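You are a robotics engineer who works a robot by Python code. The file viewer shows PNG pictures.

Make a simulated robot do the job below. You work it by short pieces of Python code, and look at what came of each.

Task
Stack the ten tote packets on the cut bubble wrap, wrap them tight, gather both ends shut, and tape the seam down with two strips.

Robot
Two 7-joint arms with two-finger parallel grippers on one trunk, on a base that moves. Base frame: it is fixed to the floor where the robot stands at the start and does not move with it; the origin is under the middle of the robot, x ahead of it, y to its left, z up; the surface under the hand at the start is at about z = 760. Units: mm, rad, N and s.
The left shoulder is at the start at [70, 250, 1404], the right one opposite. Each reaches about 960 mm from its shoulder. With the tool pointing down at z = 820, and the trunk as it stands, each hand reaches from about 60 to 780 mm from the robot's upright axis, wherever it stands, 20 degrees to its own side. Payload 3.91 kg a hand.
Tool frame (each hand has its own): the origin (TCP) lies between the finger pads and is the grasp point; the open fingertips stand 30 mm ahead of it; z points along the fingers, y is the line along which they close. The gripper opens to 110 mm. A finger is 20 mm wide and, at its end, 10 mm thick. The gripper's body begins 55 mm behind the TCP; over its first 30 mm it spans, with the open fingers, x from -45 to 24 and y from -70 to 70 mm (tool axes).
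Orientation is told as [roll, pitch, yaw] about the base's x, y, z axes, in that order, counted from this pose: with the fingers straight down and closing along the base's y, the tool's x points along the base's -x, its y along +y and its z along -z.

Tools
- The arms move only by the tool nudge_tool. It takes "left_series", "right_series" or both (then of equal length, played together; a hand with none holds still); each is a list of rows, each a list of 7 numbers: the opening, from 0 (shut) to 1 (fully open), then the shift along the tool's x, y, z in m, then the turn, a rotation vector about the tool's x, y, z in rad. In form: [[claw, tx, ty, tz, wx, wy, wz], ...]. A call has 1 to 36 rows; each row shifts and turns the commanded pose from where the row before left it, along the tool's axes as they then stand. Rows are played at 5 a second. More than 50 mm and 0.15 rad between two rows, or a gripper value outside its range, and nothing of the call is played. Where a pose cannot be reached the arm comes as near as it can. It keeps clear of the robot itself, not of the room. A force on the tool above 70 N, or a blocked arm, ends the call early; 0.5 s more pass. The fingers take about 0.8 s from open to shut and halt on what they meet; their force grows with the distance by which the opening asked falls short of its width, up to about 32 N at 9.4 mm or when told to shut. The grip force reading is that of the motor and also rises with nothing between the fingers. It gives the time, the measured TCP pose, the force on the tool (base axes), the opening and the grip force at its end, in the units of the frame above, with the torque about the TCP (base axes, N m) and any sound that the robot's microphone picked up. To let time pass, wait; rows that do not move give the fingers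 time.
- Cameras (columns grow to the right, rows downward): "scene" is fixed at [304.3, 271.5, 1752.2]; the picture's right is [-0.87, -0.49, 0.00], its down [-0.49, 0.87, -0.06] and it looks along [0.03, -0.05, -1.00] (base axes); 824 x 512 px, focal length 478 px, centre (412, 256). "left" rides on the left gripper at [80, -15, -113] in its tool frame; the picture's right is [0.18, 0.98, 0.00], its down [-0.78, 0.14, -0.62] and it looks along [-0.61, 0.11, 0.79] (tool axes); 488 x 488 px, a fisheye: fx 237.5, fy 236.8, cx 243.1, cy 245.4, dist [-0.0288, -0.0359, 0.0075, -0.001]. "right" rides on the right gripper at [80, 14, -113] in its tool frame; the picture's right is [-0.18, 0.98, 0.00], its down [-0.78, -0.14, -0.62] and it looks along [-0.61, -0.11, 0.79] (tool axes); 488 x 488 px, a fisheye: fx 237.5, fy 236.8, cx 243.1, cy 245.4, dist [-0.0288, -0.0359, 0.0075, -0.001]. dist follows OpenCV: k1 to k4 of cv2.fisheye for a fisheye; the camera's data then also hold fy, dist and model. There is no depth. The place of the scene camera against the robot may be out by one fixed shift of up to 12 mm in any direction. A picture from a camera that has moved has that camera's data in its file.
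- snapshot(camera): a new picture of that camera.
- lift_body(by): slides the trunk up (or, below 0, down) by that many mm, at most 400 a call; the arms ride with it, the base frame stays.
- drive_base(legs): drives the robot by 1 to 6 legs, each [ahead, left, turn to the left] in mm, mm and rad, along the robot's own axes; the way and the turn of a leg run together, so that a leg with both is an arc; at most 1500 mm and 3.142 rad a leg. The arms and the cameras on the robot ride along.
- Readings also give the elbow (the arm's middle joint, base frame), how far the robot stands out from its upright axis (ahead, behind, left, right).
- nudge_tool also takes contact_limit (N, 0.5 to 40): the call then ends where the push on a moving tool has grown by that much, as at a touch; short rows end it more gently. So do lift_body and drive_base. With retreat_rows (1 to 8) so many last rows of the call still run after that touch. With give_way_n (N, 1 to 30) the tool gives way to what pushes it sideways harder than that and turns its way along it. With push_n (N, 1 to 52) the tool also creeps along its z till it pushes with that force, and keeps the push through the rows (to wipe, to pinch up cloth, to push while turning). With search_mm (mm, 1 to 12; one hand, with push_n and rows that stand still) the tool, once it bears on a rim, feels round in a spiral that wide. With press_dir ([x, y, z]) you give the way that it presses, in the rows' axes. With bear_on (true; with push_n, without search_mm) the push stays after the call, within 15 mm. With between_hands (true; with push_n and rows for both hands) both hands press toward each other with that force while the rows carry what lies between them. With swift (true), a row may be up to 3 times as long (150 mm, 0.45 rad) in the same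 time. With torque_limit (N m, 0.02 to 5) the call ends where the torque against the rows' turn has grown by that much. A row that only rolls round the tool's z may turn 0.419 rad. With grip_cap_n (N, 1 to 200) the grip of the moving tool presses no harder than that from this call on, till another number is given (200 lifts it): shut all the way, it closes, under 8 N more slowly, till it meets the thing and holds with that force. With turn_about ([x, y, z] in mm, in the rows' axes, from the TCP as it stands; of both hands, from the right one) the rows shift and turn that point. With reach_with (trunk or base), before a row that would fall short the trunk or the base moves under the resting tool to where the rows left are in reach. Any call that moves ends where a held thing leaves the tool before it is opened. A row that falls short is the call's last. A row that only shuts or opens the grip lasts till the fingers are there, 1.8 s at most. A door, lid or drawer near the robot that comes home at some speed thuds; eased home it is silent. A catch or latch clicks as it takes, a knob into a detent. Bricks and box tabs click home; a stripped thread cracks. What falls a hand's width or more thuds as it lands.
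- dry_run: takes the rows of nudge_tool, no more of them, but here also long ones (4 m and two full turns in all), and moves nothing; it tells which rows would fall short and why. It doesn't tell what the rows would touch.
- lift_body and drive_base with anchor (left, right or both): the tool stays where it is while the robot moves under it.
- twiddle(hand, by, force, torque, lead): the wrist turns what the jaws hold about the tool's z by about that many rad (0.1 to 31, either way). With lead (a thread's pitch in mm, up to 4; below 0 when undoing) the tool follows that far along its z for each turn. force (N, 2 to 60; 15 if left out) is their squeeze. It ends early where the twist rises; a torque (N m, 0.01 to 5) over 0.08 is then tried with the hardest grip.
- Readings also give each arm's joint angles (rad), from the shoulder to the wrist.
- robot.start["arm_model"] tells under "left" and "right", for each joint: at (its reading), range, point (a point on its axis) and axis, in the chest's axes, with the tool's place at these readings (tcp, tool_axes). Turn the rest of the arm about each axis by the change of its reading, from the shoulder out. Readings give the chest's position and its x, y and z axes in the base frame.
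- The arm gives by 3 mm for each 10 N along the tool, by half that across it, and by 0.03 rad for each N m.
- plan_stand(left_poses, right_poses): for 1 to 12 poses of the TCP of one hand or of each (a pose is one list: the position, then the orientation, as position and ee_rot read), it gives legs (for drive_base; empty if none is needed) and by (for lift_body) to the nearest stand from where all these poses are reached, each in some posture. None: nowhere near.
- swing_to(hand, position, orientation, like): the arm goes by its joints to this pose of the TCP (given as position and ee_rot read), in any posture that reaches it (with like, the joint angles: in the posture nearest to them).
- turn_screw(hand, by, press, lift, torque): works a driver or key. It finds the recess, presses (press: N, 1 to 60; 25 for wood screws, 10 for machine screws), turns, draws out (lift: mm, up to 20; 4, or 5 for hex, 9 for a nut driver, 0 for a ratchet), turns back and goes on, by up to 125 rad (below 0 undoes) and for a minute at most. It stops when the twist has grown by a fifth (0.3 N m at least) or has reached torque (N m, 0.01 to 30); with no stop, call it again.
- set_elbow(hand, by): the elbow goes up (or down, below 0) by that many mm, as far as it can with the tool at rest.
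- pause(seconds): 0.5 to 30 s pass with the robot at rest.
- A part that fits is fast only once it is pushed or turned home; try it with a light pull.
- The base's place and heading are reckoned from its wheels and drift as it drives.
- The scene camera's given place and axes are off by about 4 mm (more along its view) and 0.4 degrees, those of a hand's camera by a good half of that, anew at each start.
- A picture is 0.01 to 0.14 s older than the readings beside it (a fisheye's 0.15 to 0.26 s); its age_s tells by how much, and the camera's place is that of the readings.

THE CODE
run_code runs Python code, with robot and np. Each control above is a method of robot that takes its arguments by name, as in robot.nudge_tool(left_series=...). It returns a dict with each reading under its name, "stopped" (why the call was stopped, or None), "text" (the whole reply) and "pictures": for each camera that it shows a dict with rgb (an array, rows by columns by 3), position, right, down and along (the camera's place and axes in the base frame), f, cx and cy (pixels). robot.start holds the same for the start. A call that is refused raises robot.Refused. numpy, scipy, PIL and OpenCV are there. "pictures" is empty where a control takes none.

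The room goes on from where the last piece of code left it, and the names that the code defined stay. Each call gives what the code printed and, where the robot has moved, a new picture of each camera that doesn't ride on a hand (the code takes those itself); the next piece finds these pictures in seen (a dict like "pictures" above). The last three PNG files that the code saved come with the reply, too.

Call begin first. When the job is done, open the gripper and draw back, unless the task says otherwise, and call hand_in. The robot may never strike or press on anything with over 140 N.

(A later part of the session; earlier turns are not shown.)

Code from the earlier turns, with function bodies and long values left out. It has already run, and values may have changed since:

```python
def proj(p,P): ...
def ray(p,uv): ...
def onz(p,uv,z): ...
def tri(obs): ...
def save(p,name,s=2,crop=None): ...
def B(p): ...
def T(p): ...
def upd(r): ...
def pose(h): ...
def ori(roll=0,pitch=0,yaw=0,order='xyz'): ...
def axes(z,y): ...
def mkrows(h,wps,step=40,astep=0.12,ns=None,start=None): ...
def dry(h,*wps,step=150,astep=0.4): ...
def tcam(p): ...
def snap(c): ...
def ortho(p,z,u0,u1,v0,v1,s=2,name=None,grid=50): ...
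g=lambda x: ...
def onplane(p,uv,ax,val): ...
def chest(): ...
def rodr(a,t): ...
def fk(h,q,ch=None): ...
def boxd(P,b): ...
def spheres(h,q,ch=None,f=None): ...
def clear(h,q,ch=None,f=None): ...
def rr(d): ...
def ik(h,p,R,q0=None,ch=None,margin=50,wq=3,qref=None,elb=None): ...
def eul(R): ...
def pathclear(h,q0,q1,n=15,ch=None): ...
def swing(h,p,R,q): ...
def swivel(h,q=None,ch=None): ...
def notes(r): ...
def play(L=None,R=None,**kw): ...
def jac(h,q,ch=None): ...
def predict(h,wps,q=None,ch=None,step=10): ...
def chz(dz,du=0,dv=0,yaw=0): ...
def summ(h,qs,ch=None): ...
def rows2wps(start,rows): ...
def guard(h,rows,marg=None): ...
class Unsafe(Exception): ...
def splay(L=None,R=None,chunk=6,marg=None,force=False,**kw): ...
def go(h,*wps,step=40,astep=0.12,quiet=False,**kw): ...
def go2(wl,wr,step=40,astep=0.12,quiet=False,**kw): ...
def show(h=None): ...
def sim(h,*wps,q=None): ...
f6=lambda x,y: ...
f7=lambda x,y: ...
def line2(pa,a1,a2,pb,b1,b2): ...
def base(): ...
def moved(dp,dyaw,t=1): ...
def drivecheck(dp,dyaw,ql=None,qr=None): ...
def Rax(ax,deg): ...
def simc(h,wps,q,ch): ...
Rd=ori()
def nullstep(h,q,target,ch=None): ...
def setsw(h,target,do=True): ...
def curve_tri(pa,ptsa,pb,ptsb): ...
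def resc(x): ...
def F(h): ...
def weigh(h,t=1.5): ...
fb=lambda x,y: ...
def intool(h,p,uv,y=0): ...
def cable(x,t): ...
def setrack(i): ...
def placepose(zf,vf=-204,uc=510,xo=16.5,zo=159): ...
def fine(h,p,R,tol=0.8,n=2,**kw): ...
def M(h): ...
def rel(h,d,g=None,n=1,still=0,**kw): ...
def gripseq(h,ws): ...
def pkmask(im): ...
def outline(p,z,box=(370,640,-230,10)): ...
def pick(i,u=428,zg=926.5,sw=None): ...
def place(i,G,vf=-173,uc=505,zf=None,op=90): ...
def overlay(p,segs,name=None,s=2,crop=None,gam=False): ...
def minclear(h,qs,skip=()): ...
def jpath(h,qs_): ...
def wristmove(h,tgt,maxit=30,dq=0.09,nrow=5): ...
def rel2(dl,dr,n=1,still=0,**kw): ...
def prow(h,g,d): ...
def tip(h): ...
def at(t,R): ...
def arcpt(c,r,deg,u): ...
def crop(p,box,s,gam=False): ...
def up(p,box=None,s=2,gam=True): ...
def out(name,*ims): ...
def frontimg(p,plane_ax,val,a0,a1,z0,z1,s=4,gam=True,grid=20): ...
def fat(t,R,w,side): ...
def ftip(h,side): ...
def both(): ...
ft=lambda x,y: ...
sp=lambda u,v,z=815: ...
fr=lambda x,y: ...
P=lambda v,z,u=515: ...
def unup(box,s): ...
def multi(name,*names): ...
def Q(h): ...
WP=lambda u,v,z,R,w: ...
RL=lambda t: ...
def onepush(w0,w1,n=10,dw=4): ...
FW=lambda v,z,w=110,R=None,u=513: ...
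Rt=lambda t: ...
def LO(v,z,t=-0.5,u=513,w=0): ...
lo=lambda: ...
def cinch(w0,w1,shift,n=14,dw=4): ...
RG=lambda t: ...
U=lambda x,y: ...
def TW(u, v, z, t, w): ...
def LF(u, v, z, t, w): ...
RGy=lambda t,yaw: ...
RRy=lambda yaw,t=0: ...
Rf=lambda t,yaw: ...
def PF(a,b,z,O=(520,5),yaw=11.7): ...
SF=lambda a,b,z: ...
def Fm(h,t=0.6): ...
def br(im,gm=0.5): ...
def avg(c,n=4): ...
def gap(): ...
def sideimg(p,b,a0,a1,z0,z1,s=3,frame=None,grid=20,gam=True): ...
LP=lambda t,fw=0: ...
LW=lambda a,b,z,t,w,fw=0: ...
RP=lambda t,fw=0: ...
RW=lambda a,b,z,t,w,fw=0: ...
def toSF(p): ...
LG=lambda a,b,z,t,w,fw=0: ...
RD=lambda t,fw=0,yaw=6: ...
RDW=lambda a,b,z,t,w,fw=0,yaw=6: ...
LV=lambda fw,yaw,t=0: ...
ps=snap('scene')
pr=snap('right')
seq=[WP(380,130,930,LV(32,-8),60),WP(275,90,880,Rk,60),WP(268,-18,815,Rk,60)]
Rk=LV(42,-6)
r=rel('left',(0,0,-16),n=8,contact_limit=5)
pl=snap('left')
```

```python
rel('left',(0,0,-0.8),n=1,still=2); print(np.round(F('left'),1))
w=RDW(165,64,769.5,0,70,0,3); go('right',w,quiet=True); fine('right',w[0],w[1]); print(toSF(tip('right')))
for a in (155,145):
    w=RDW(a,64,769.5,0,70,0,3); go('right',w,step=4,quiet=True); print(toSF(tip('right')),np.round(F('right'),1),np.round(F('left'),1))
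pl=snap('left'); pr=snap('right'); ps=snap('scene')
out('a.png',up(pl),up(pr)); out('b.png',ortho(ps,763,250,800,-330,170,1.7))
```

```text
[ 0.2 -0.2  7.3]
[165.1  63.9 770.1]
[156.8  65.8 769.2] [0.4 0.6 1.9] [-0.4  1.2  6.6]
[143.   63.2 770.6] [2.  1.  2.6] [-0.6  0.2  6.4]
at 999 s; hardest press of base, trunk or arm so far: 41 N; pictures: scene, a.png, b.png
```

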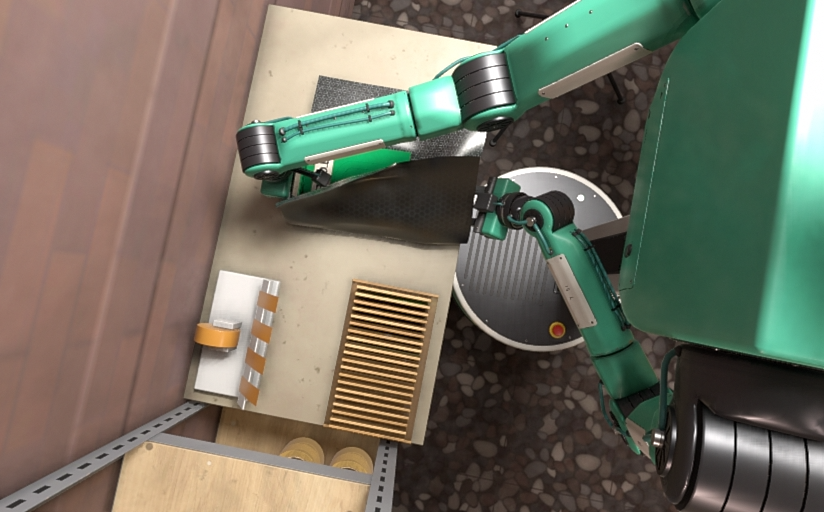

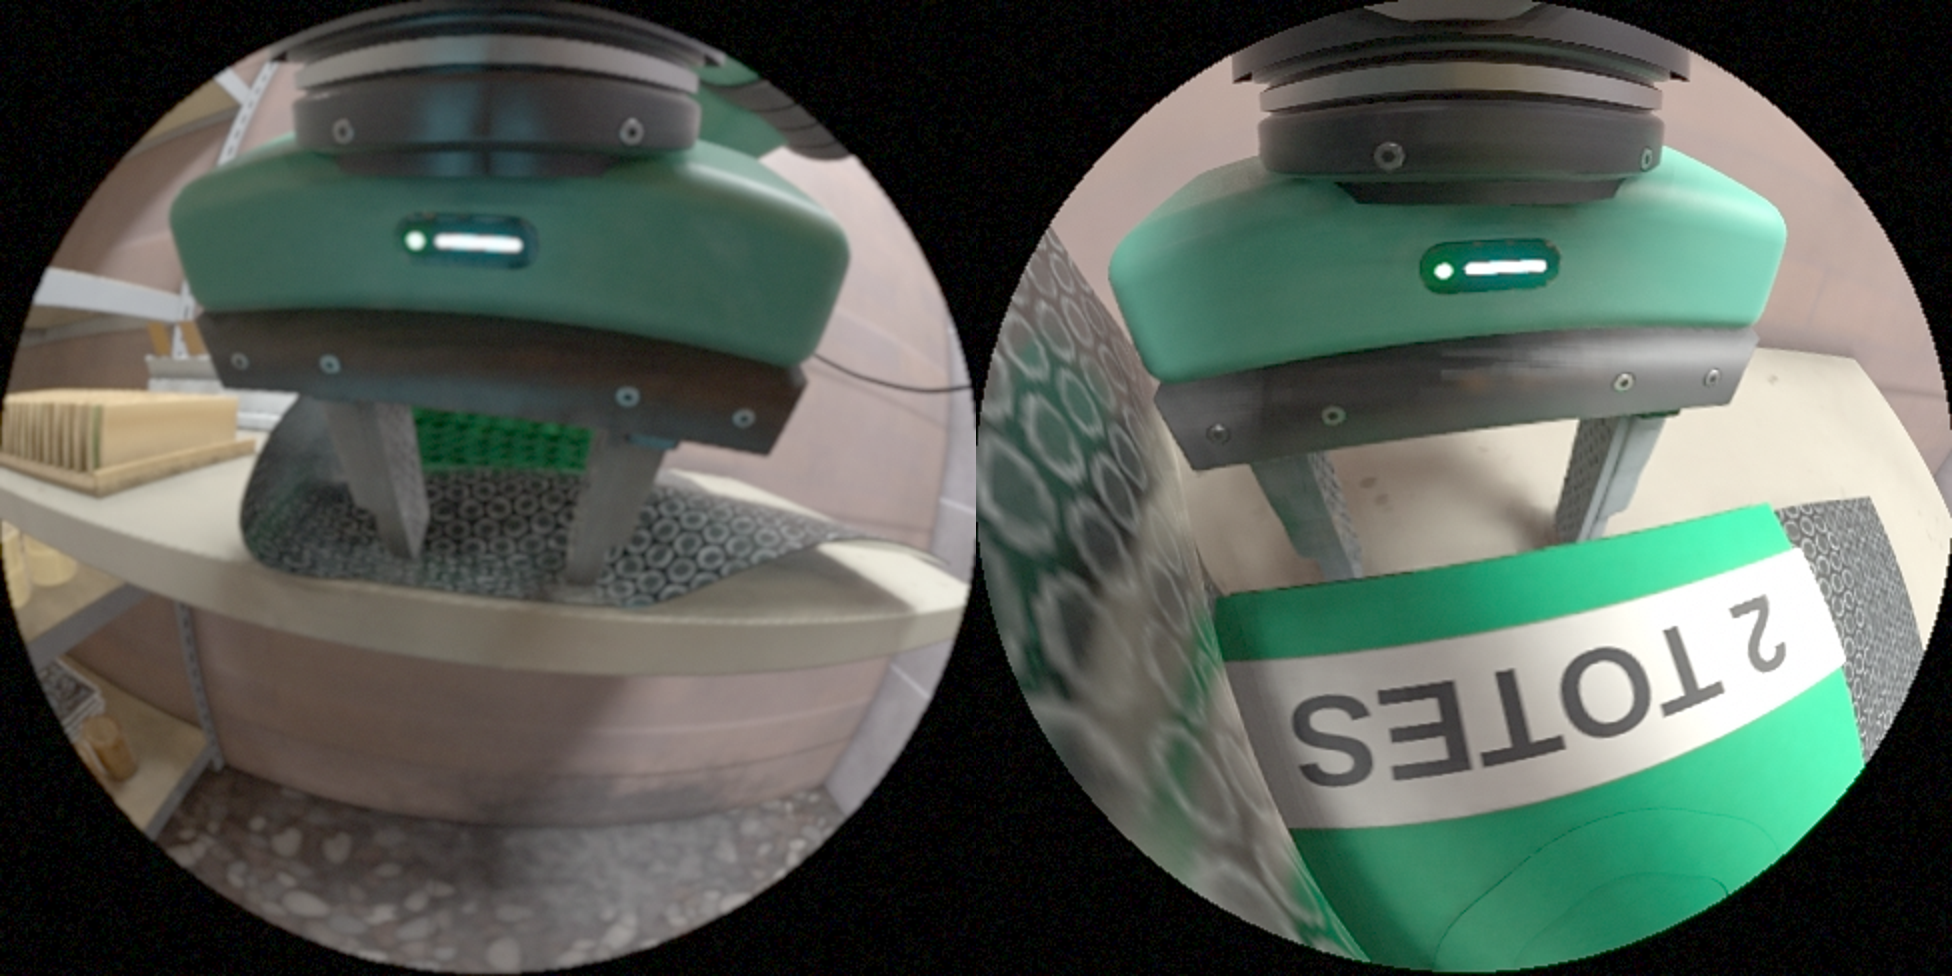

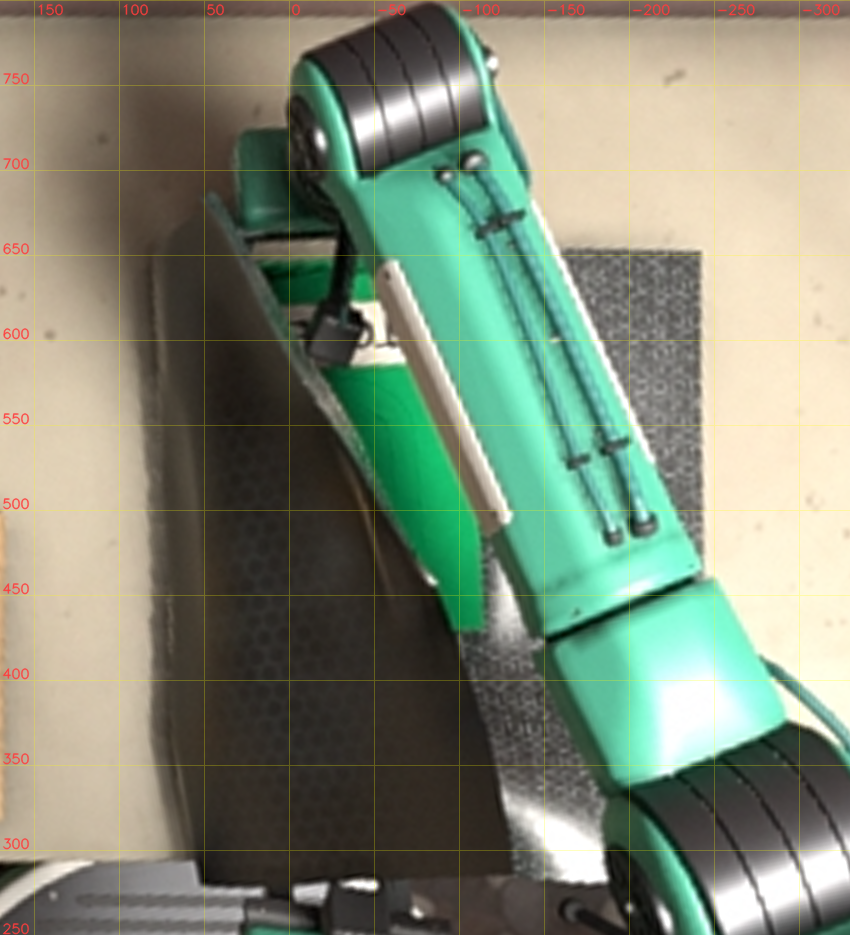

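```python
w=RDW(158,64,772,0,70,0,3); go('right',w,quiet=True)
go('left',WP(315,-21,785,Rk,50),WP(262,-18,810,Rk,50),WP(262,80,860,Rk,50),WP(380,170,930,LV(30,-8),60),step=25)
seq=[RDW(165,50,800,0,70,3,3),RDW(168,20,850,5,70,6,3),RDW(160,-30,890,10,50,10,10)]
sim('right',*seq)
go('right',*seq,step=20)
robot.pause(seconds=0.8)
pr=snap('right'); ps=snap('scene')
out('a.png',up(pr),ortho(ps,763,250,800,-330,170,1.7))
```

```text
left p [363.5 173.2 954.5] z [0.5, -0.06, -0.87] y [0.13, 0.99, 0.01] F [ 0.9  0.  -0.3] w 60.2 gf 0.1 elb [ 26.6 432.3 984.1] sw 26.9 q [-0.16, 0.5, -0.57, 2.45, 0.02, -1.58, 0.62] {}
right {'wall': 87, 'soft': 73, 'soft2': 92} lim [1.72, 0.16, 2.24, 0.68, 2.63, 0.32, 2.65] q [0.57, -0.06, -0.21, 1.3, 0.24, -1.69, 0.08] elb [ 301.9 -222.5 1011.9] 4.1
right p [ 676.5 -102.5  920.6] z [0.14, 0.2, -0.97] y [-0.21, 0.96, 0.17] F [-0.3 -0.1  0.3] w 49.9 gf 0.0 elb [ 297.3 -222.2 1010.3] sw 4.0 q [0.56, -0.06, -0.21, 1.33, 0.24, -1.7, 0.07] {'soft': 72}
at 1008 s; hardest press of base, trunk or arm so far: 41 N; pictures: scene, a.png
```

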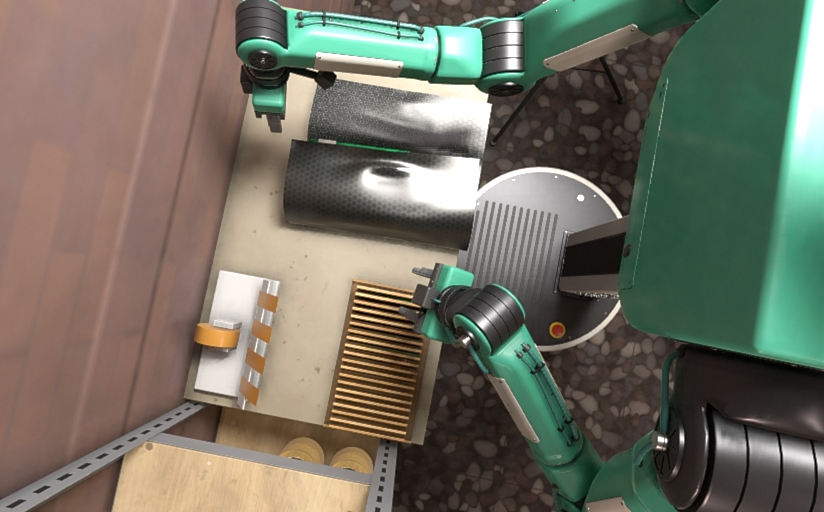

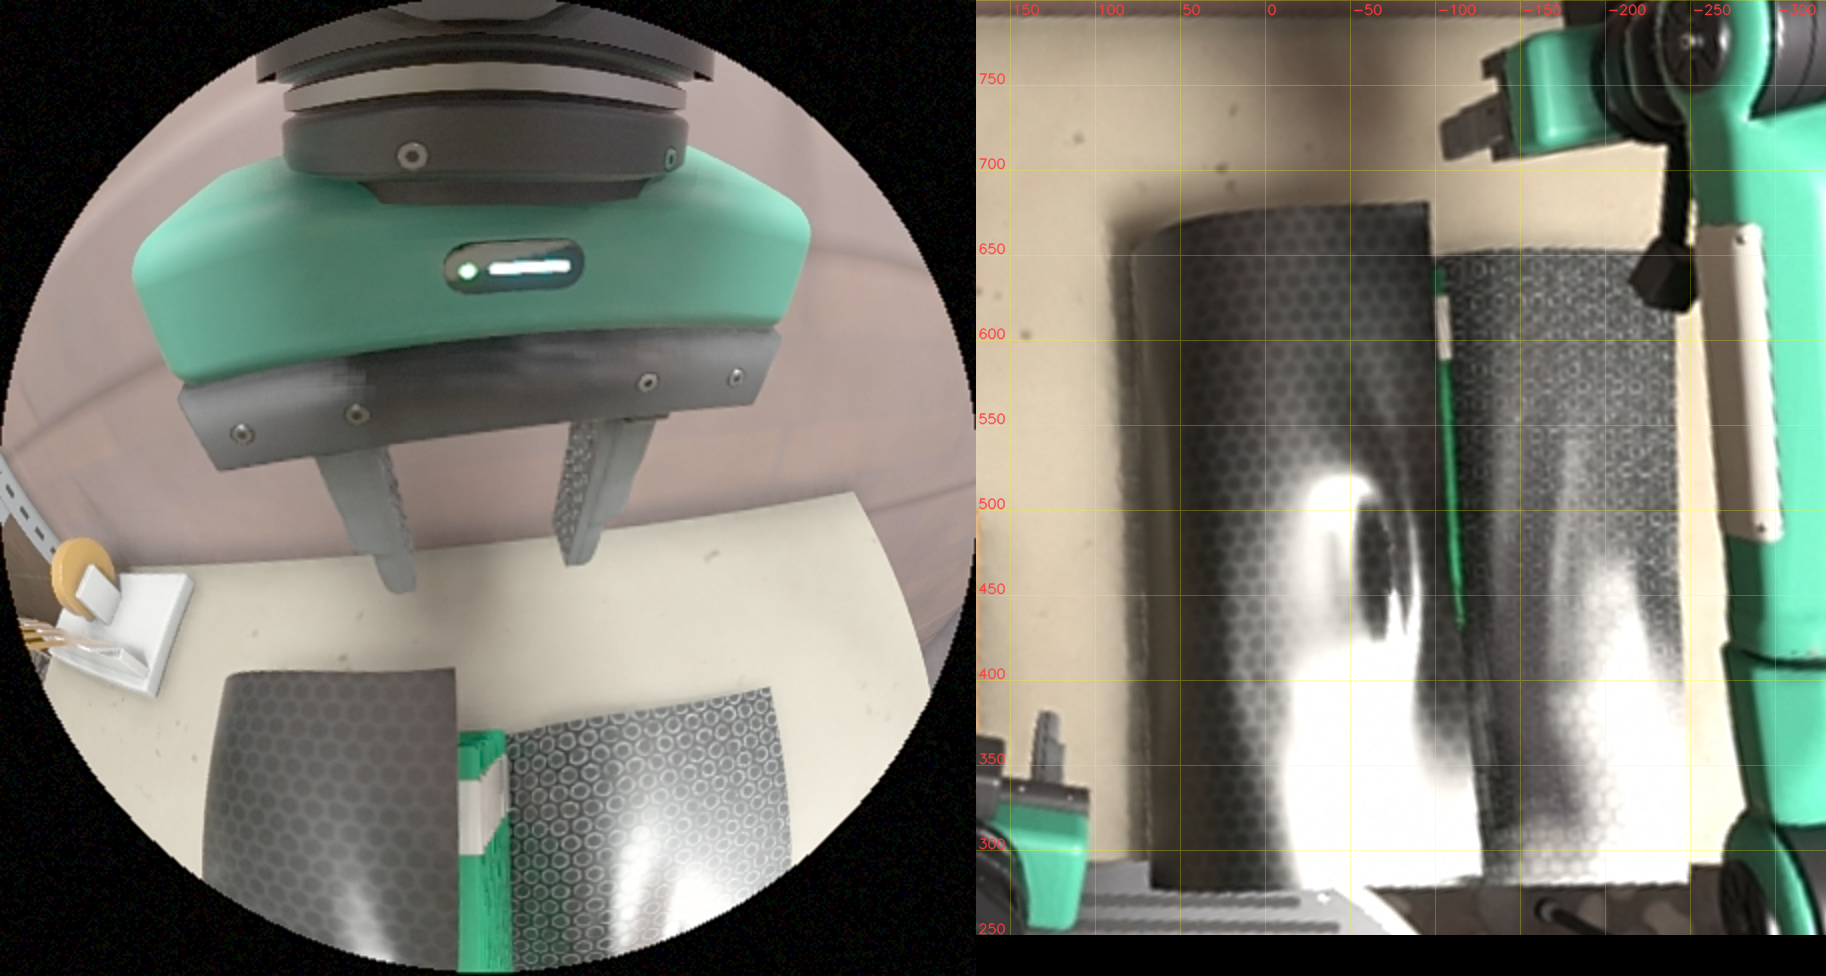

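```python
YAW=2.0; OO=(470,-92.5)
SF=lambda a,b,z: PF(a,b,z,O=OO,yaw=YAW)
def toSF(p): 
    d=np.array(p,float)-SF(0,0,0); c,s=np.cos(np.radians(YAW)),np.sin(np.radians(YAW)); return np.round([d[0]*c+d[1]*s,-d[0]*s+d[1]*c,d[2]],1)
RP=lambda t,fw=0: Rax('z',YAW)@Rax('y',-fw)@Rax('x',t)@ori(0,0,90)
LP=lambda t,fw=0: Rax('z',YAW)@Rax('y',-fw)@Rax('x',t)@Rax('z',-90)@Rd
def LG(a,b,z,t,w,fw=0,dy=0):
    R=Rax('z',YAW+dy)@Rax('y',-fw)@Rax('x',-t)@Rd; return (at(SF(a,b,z),R),R,w)
seq=[RDW(100,-60,880,12,30,8,50),RW(0,-65,870,22,30),RW(-80,-48,835,30,30),RW(-80,-42,793,30,30),RW(-80,8,793,30,30),RW(-80,22,845,30,30,5),RW(-70,32,868,28,70,8),RW(-60,62,893,22,80,12),RW(-60,110,912,14,80,15)]
for i in (2,4,9): sim('right',*seq[:i])
```

```text
right {'wall': 97, 'soft': 22, 'soft2': 90, 'cable': 93} lim [1.32, 0.35, 2.23, 0.63, 2.1, 0.1, 1.92] q [0.17, 0.35, -0.33, 1.88, 0.77, -1.74, -1.08] elb [ 149.6 -382.5  969.7] 26.6
right {'wall': 97, 'soft': -56, 'soft2': 61, 'cable': 93} lim [1.06, 0.35, 2.23, 0.52, 2.04, 0.1, 1.79] q [-0.1, 0.35, -0.31, 1.89, 0.79, -1.5, -1.21] elb [  51.  -381.9  961. ] 25.9
right {'wall': 97, 'soft': -56, 'soft2': 63, 'cable': 93} lim [1.06, 0.35, 1.85, 0.39, 2.04, 0.1, 1.79] q [0.1, 0.08, -0.72, 2.1, 0.15, -1.76, -0.85] elb [ 121.4 -269.6  942.5] 8.3
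at 1008 s; hardest press of base, trunk or arm so far: 41 N; pictures: none, as the robot has not moved
```

```python
go('right',seq[0])
setsw('right',-8)
go('right',RW(60,-60,872,15,30,5))
setsw('right',0); setsw('right',0)
for i in (2,4,9): sim('right',*seq[1:i])
```

```text
right p [ 573.7 -156.7  909. ] z [-0.07, 0.24, -0.97] y [-0.77, 0.6, 0.21] F [ 0.6 -0.4 -0.2] w 30.2 gf 0.0 elb [ 248.  -307.2  981.9] sw 16.0 q [0.42, 0.16, -0.29, 1.57, 0.54, -1.91, -0.49] {'soft': 71}
right swivel 13.2 dz -6.8
right p [ 531.1 -156.4  901.8] z [0.07, 0.26, -0.96] y [-1.0, -0.04, -0.09] F [ 0.2  0.  -1. ] w 30.2 gf 0.0 elb [ 197.  -363.3  976.7] sw 25.7 q [0.29, 0.31, -0.41, 1.79, 0.61, -1.73, -1.09] {'soft': 49}
right swivel 8.9 dz -24.8
right swivel 8.9 dz -3.0
right {'soft': 66, 'soft2': 90, 'cable': 102} lim [1.26, 0.5, 2.37, 0.62, 2.34, 0.09, 1.69] q [0.11, 0.1, -0.11, 1.89, 0.52, -1.91, -1.31] elb [ 131.9 -287.5  943. ] 7.3
right {'soft': 47, 'soft2': 50, 'cable': 100} lim [1.0, 0.48, 2.37, 0.52, 2.25, 0.09, 1.57] q [-0.15, 0.07, -0.07, 1.9, 0.59, -1.69, -1.44] elb [  28.9 -278.9  939.2] 5.2
right {'soft': 47, 'soft2': 53, 'cable': 100} lim [0.99, 0.27, 2.01, 0.39, 2.25, 0.09, 1.57] q [-0.06, -0.13, -0.55, 2.11, -0.05, -1.78, -1.13] elb [  63.8 -189.2  941.1] -9.3
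at 1014 s; hardest press of base, trunk or arm so far: 41 N; pictures: scene
```

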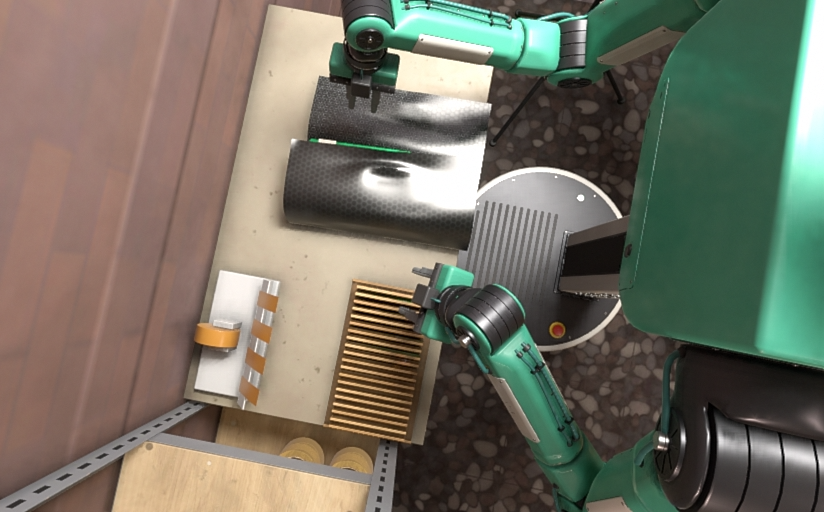

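```python
for s_ in [RW(0,-58,865,20,30),RW(-45,-48,845,26,30),RW(-80,-42,820,28,30),RW(-80,-40,793,28,30)]:
    go('right',s_)
pr=snap('right'); out('a.png',up(pr))
```

```text
right p [ 471.5 -160.9  889.8] z [-0.01, 0.34, -0.94] y [-1.0, -0.03, -0.0] F [0.5 1.3 0.8] w 30.2 gf 0.1 elb [ 126.3 -292.6  941.5] sw 8.4 q [0.1, 0.11, -0.15, 1.89, 0.5, -1.89, -1.28] {'soft': 62}
right p [ 427.8 -155.6  874.5] z [-0.02, 0.44, -0.9] y [-1.0, -0.04, 0.0] F [ 0.7 -1.1  0.4] w 30.2 gf 0.0 elb [  81.5 -310.7  944.5] sw 11.5 q [-0.02, 0.16, -0.15, 1.96, 0.62, -1.79, -1.27] {'soft': 23}
Traceback (most recent call last):
  File "code233", line 2, in <module>
    go('right',s_)
    ~~^^^^^^^^^^^^
  File "code17", line 39, in go
    r=splay(L=rows,**kw) if h=='left' else splay(R=rows,**kw)
                                           ~~~~~^^^^^^^^^^^^^
  File "code17", line 32, in splay
    if bad: raise Unsafe(f'{h} at row {i}/{n}: {bad}')
            ^^^^^^^^^^^^^^^^^^^^^^^^^^^^^^^^^^^^^^^^^^
Unsafe: right at row 0/2: {'soft': 19}
at 1016 s; hardest press of base, trunk or arm so far: 41 N; pictures: scene
```

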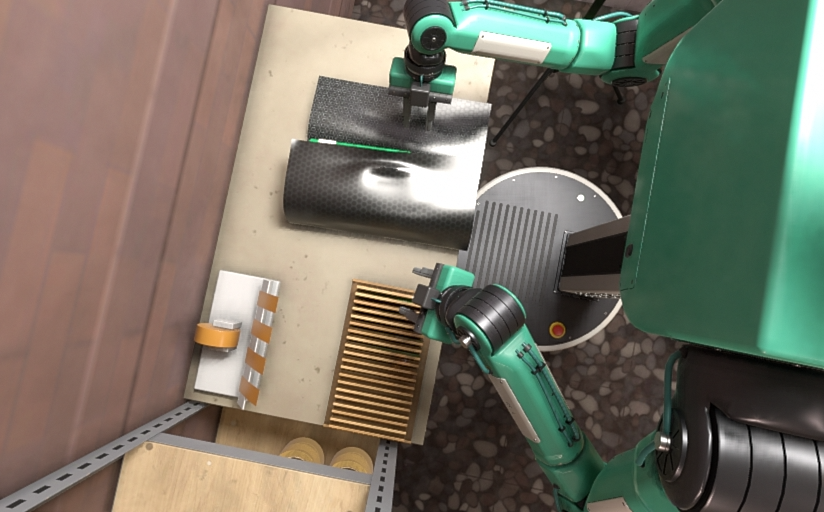

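```python
def RQ(a,b,z,t,w,yaw,fw=0):
    R=Rax('z',YAW)@Rax('y',-fw)@Rax('x',t)@Rax('z',yaw)@Rd; return (at(SF(a,b,z),R),R,w)
sim('right',RQ(-45,-45,845,26,10,55))
go('right',RQ(-45,-45,845,26,10,55))
setsw('right',0)
for s_ in [RQ(-75,-42,822,28,10,50),RQ(-75,-40,793,28,10,50)]:
    go('right',s_)
pr=snap('right'); out('a.png',up(pr))
```

```text
right {'soft': 23, 'soft2': 87, 'cable': 106} lim [1.12, 0.4, 2.41, 0.56, 2.24, 0.13, 1.73] q [-0.04, -0.01, -0.04, 1.94, 0.47, -1.87, -0.81] elb [  74.7 -247.8  938.6] -0.5
right p [ 427.4 -152.6  870.1] z [-0.01, 0.44, -0.9] y [-0.84, 0.49, 0.25] F [ 0.3 -0.4 -0.1] w 10.4 gf 0.2 elb [  73.3 -249.3  938.2] sw -0.2 q [-0.04, 0.0, -0.04, 1.95, 0.48, -1.87, -0.8] {'soft': 72}
right swivel -0.2 dz 0.0
right p [ 398.2 -150.8  848.7] z [-0.02, 0.47, -0.88] y [-0.79, 0.54, 0.3] F [-0.3 -0.4  0.8] w 10.4 gf 0.1 elb [  37.9 -241.2  936.7] sw -1.7 q [-0.13, -0.02, -0.01, 1.97, 0.48, -1.82, -0.78] {'soft': 72, 'soft2': 76}
right p [ 397.3 -150.2  820.7] z [-0.02, 0.47, -0.88] y [-0.79, 0.54, 0.3] F [ 0.3  0.2 -0.2] w 10.4 gf 0.0 elb [  32.6 -239.8  936.5] sw -2.1 q [-0.14, -0.02, -0.01, 1.91, 0.47, -1.76, -0.82] {'soft': 72, 'soft2': 73}
at 1019 s; hardest press of base, trunk or arm so far: 41 N; pictures: scene, a.png
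```

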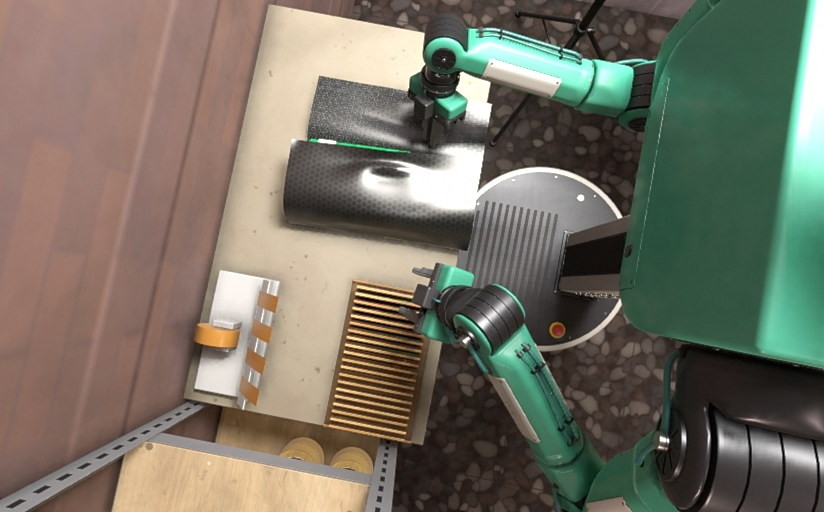

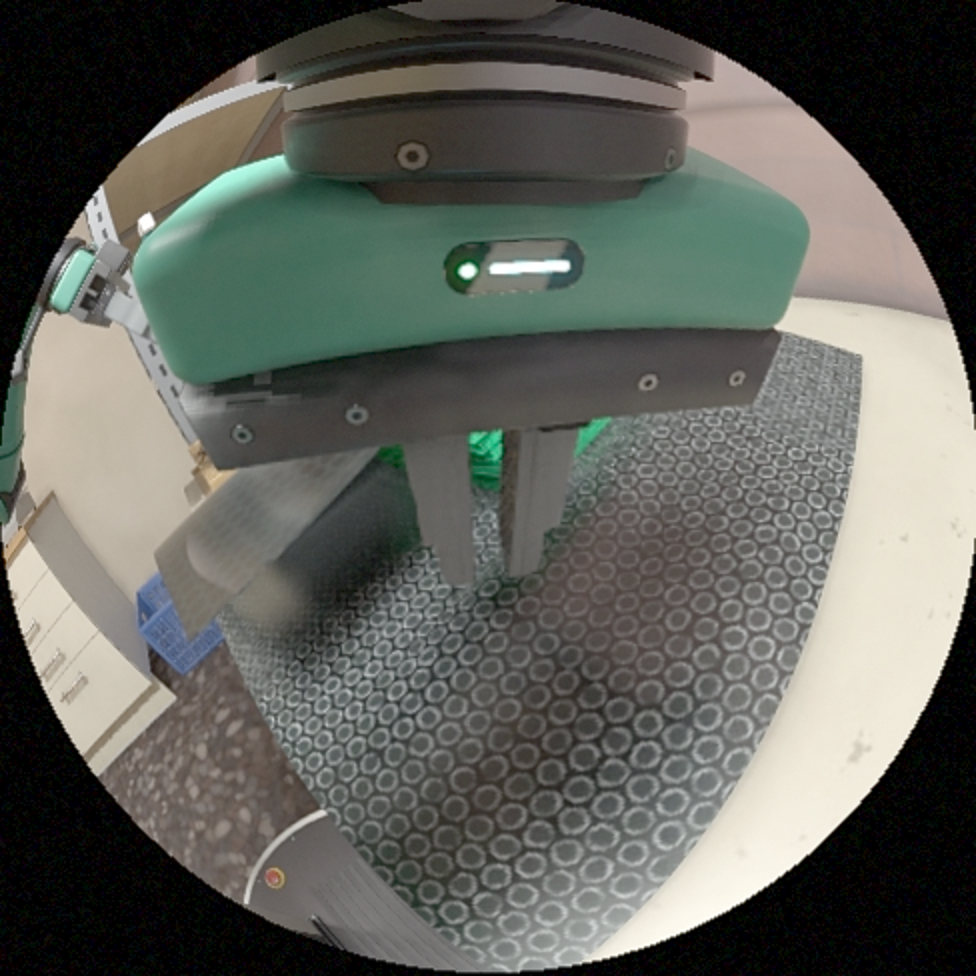

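```python
go('left',(np.array([560,170,990.]),LV(15,0,5),70),quiet=True)
seq=[RQ(-75,8,793,28,10,50),RQ(-75,22,845,28,10,55,5),RQ(-72,34,868,26,30,65,8),RQ(-65,64,893,22,50,75,12),RQ(-65,112,912,14,60,80,15)]
sim('right',*seq)
go('right',*seq[:2],step=12,quiet=True)
go('right',*seq[2:],step=12)
pr=snap('right'); ps=snap('scene')
out('a.png',up(pr),ortho(ps,831,250,800,-250,250,1.7))
```

```text
right {'soft': 72, 'soft2': 72} lim [0.99, 0.31, 1.96, 0.38, 2.39, 0.23, 2.07] q [-0.03, -0.07, -0.6, 2.11, -0.01, -1.78, -0.88] elb [  72.  -210.   940.6] -5.4
right p [393.5  10.  940.4] z [0.25, 0.26, -0.94] y [-0.97, 0.14, -0.22] F [ 0.8 -0.6  0.5] w 60.0 gf 0.1 elb [  71.3 -213.3  942.5] sw -5.4 q [-0.04, -0.07, -0.6, 2.13, -0.0, -1.78, -0.87] {'soft': 73}
at 1027 s; hardest press of base, trunk or arm so far: 41 N; pictures: scene, a.png
```

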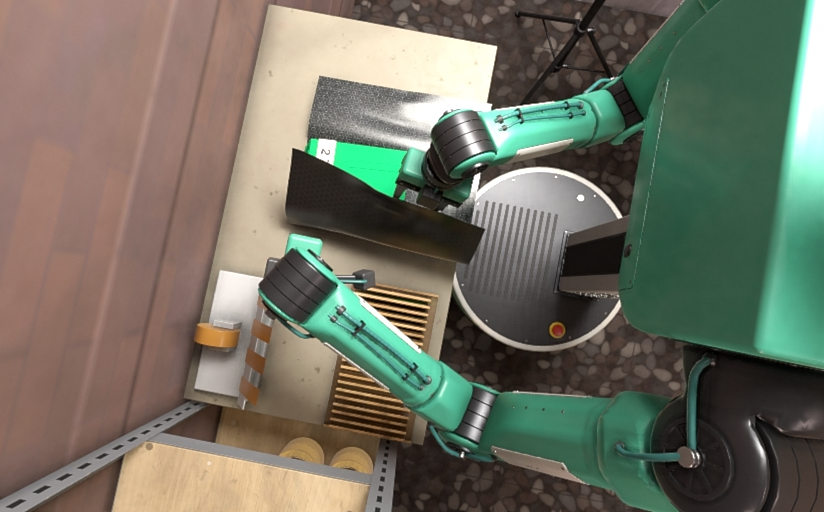

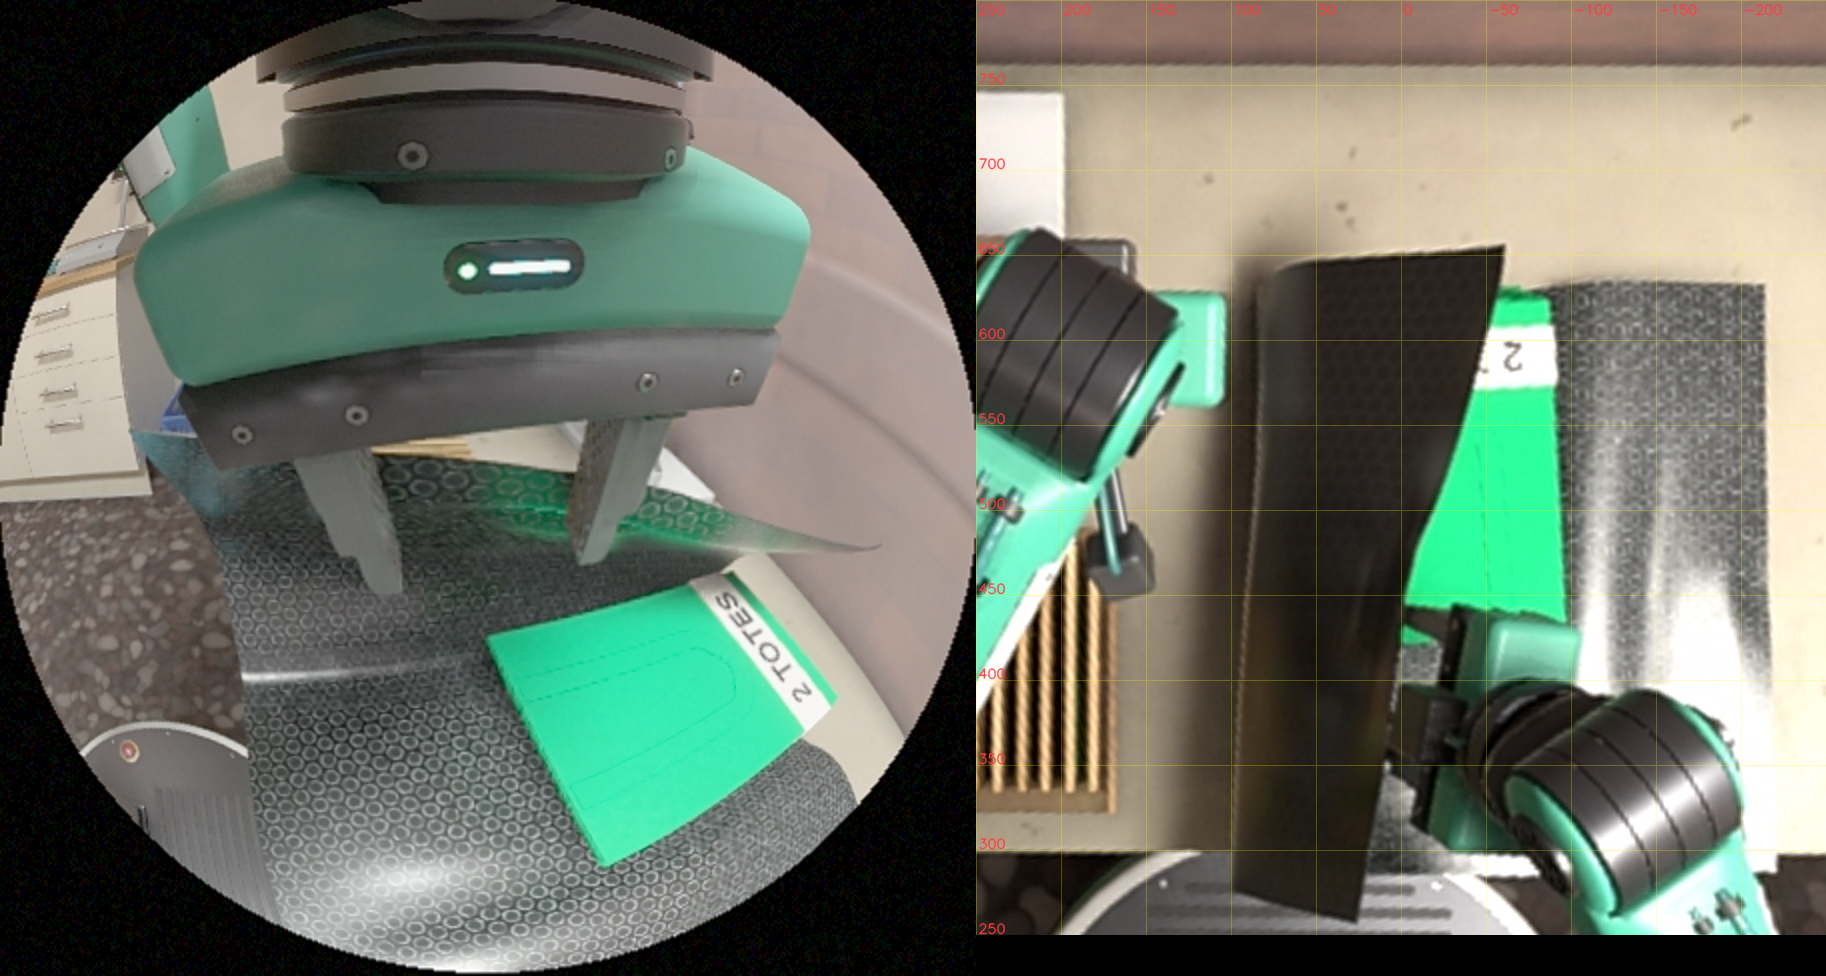

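```python
seq=[RQ(-20,108,918,14,100,88,14),RQ(5,116,920,12,100,90,12)]
sim('right',*seq)
go('right',*seq,step=12)
pr=snap('right'); ps=snap('scene')
out('a.png',up(pr),ortho(ps,950,250,800,-250,250,1.7))
```

```text
right {'soft': 73, 'soft2': 92} lim [1.11, 0.31, 1.96, 0.38, 2.77, 0.16, 1.99] q [0.18, -0.09, -0.57, 1.93, 0.1, -1.85, -1.01] elb [ 158.  -202.2  950.1] 1.2
right p [464.5  15.5 948.5] z [0.19, 0.22, -0.96] y [-0.98, -0.04, -0.21] F [-0.3  0.8 -0.1] w 100.4 gf 0.0 elb [ 157.  -202.3  948.1] sw 1.2 q [0.18, -0.09, -0.57, 1.94, 0.1, -1.85, -1.01] {'soft': 73}
at 1031 s; hardest press of base, trunk or arm so far: 41 N; pictures: scene, a.png
```

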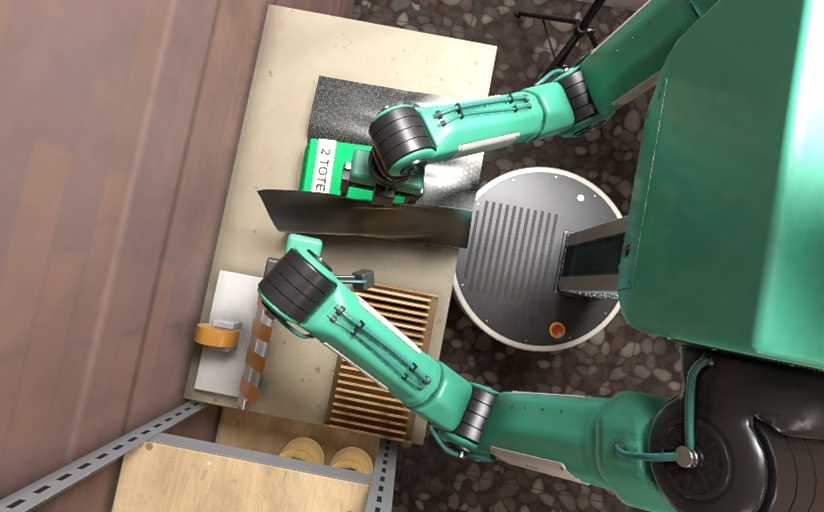

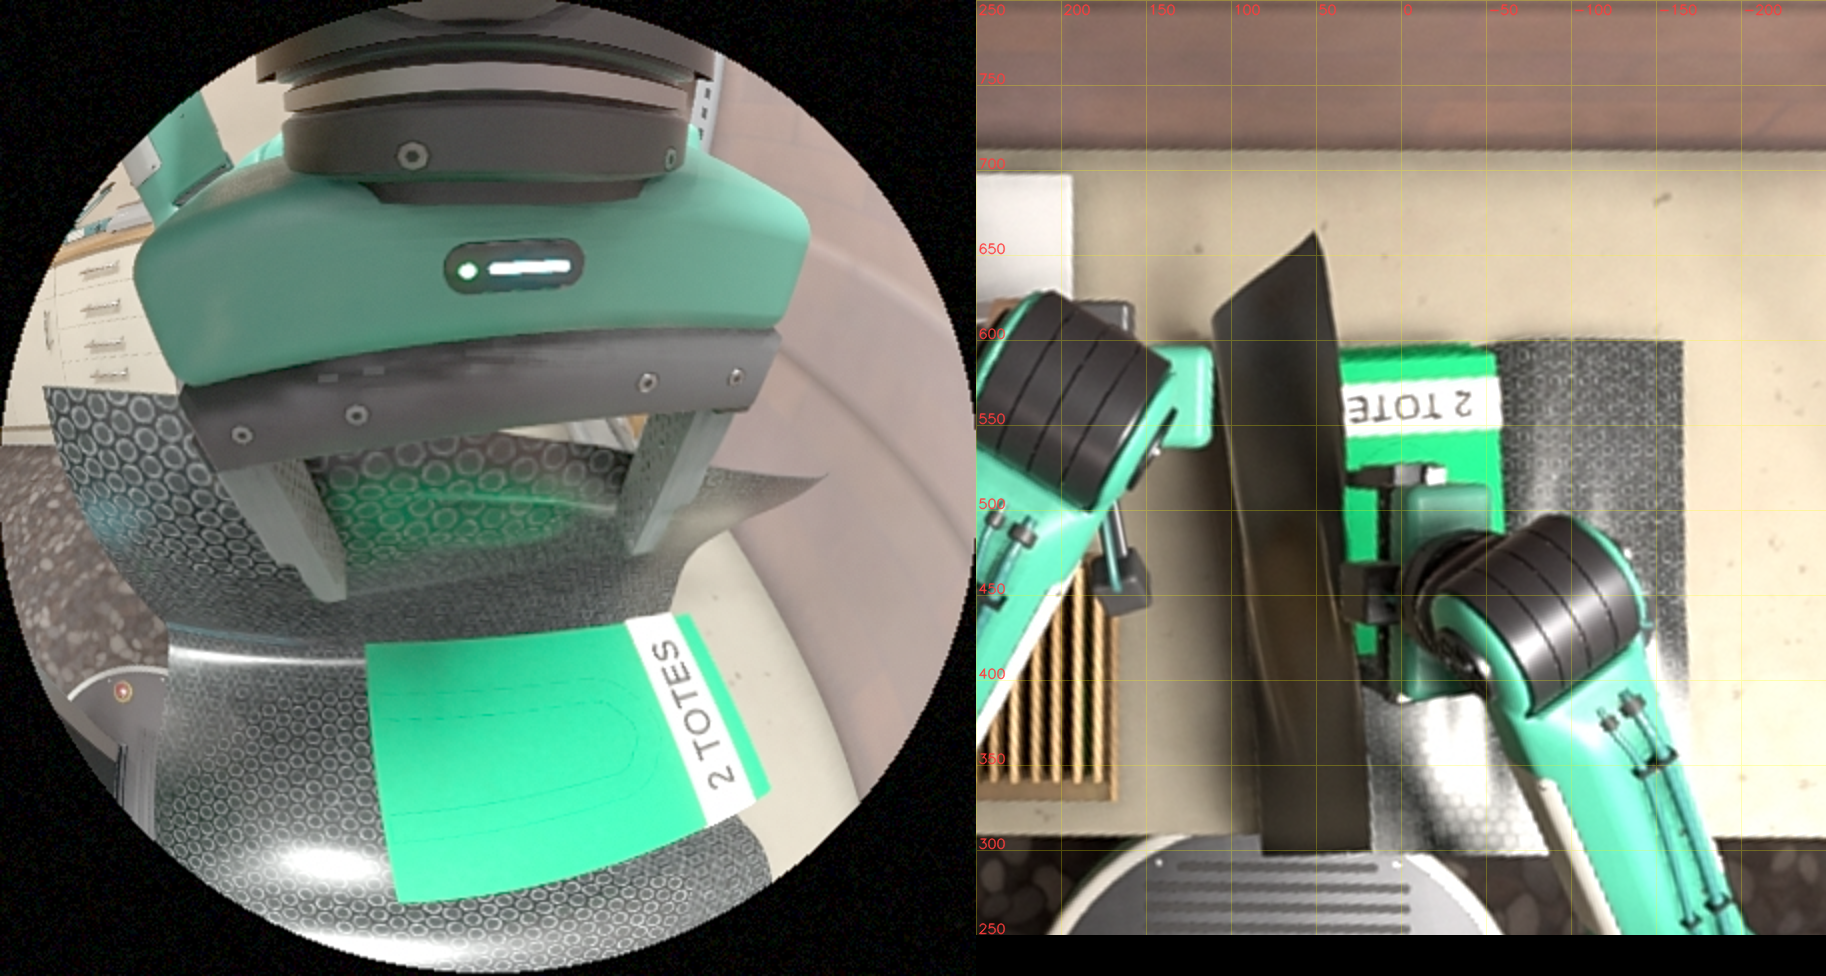

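```python
seq=[WP(690,140,985,LV(18,5),70),WP(705,-25,975,LV(16,8),70),WP(690,-30,900,LV(8,8),70),WP(657,-25,842,LV(3,8),70)]
for i in (1,2,3,4): sim('left',*seq[:i])
go('left',seq[0]); go('left',seq[1]); 
ps=snap('scene'); pl=snap('left')
out('a.png',up(pl),ortho(ps,950,250,800,-250,250,1.7))
```

```text
left {'post1': 102, 'board': 107, 'wall': 107, 'rack': 113, 'divid': 113} lim [1.54, 0.54, 2.09, 0.59, 2.46, 0.12, 2.45] q [0.67, 0.14, -0.48, 1.54, 0.26, -1.8, 0.56] elb [ 329.5  297.4 1036.3] 23.4
left {'post1': 102, 'board': 107, 'wall': 86, 'rack': 113, 'divid': 113} lim [1.54, 0.25, 1.97, 0.59, 2.46, 0.12, 2.26] q [0.79, -0.15, -0.6, 1.2, 0.14, -1.73, 0.75] elb [ 361.9  177.3 1073. ] 18.7
left {'post1': 102, 'board': 107, 'wall': 86, 'rack': 113, 'divid': 113} lim [1.54, 0.22, 1.97, 0.59, 2.46, 0.12, 2.26] q [0.77, -0.18, -0.58, 1.03, 0.19, -1.66, 0.72] elb [ 353.   167.4 1066.3] 16.6
left {'post1': 102, 'board': 107, 'wall': 86, 'rack': 113, 'divid': 113} lim [1.54, 0.22, 1.97, 0.59, 2.46, 0.12, 2.26] q [0.69, -0.17, -0.58, 1.0, 0.21, -1.63, 0.71] elb [ 332.5  171.1 1045.3] 15.0
left p [ 681.7  137.6 1013.7] z [0.31, 0.03, -0.95] y [-0.09, 1.0, -0.0] F [ 0.1  0.2 -0.3] w 70.0 gf 0.0 elb [ 326.7  297.6 1033.8] sw 23.1 q [0.66, 0.14, -0.48, 1.55, 0.26, -1.81, 0.56] {}
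left p [ 694.4  -25.  1004.1] z [0.28, 0.04, -0.96] y [-0.14, 0.99, 0.0] F [-0.5  0.5 -0.6] w 70.0 gf 0.1 elb [ 360.5  181.6 1069.8] sw 19.0 q [0.78, -0.15, -0.61, 1.23, 0.13, -1.74, 0.75] {}
at 1036 s; hardest press of base, trunk or arm so far: 41 N; pictures: scene, a.png
```

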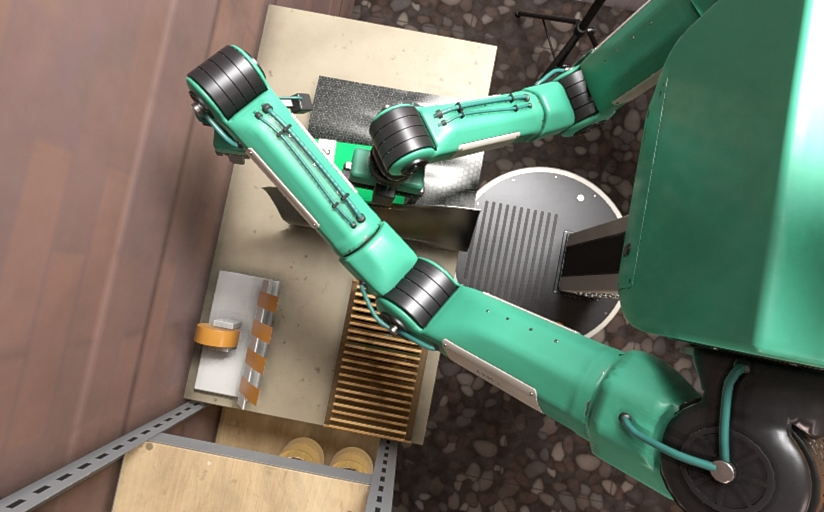

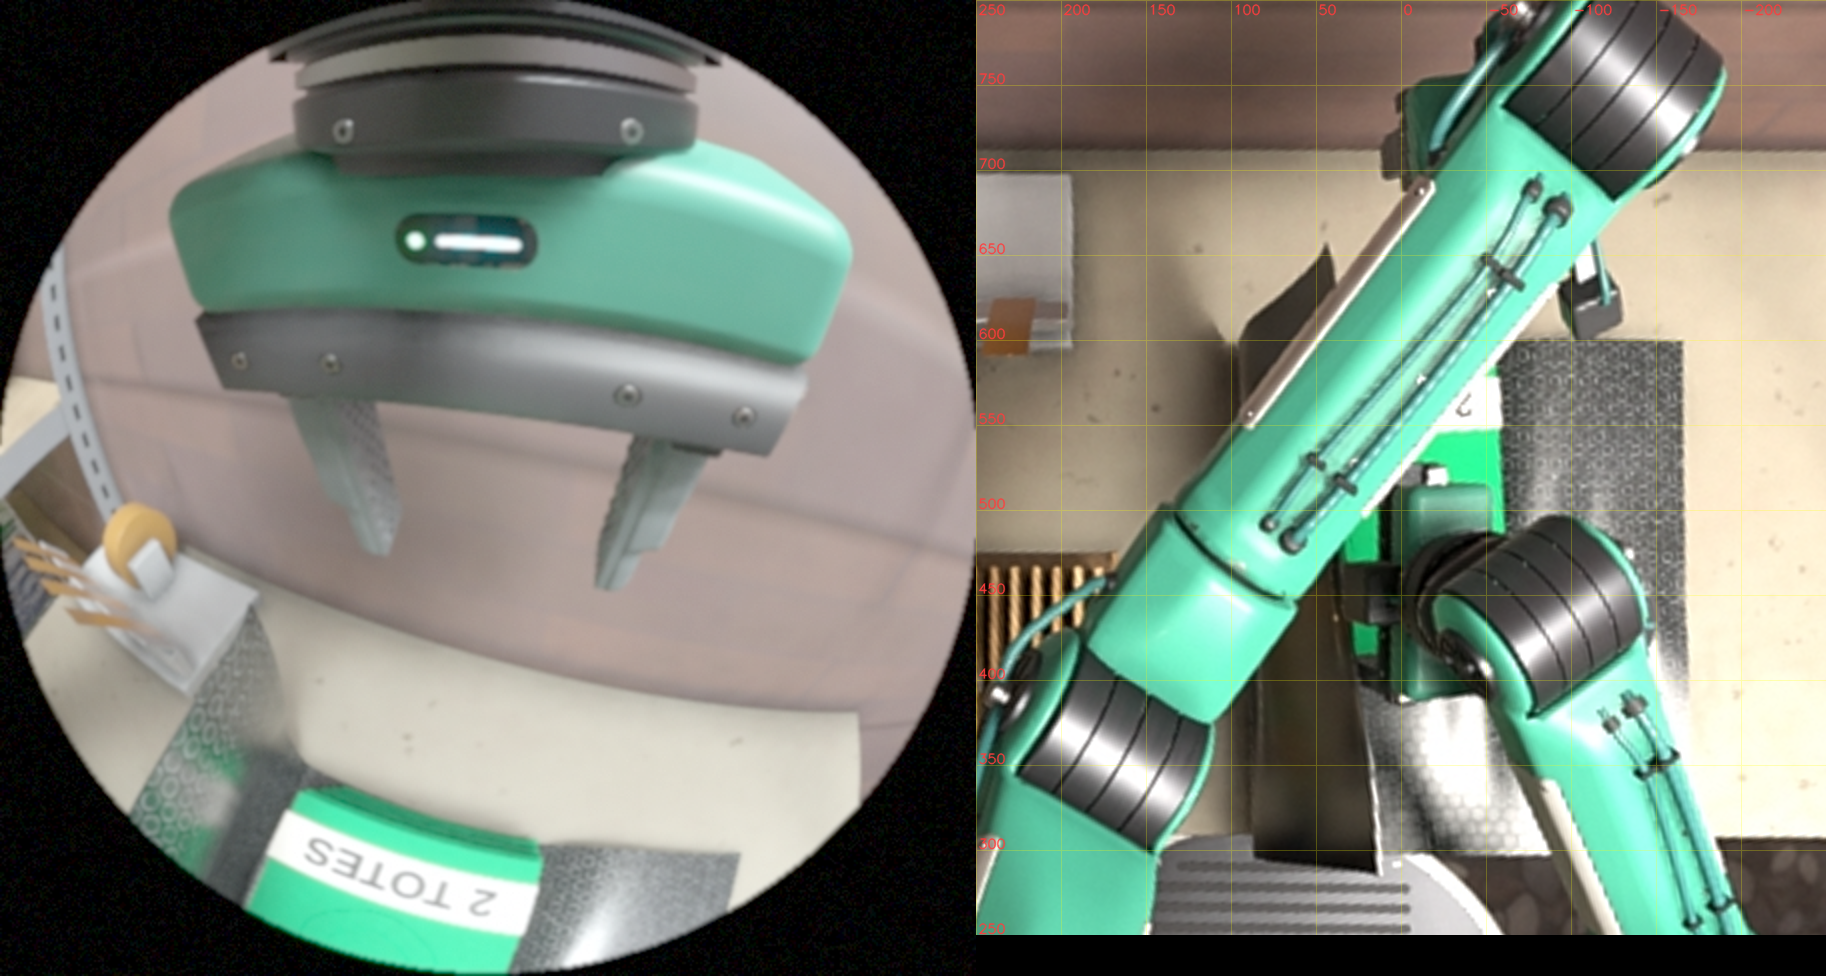

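```python
setsw('left',28)
go('left',WP(680,-36,905,LV(8,8),70),WP(648,-36,842,LV(2,8),70),step=20,contact_limit=5)
go('left',WP(648,-22,842,LV(2,6),70),quiet=True)
pl=snap('left'); pr=snap('right')
out('a.png',up(pl),up(pr))
```

```text
left swivel 26.1 dz 12.5
left p [647.8 -37.6 872.6] z [0.03, 0.0, -1.0] y [-0.14, 0.99, -0.0] F [-0.1  0.7  0.4] w 70.0 gf 0.0 elb [ 350.7  194.5 1056.7] sw 27.6 q [0.75, -0.1, -0.78, 1.02, 0.42, -1.61, 0.85] {}
at 1044 s; hardest press of base, trunk or arm so far: 41 N; pictures: scene, a.png
```

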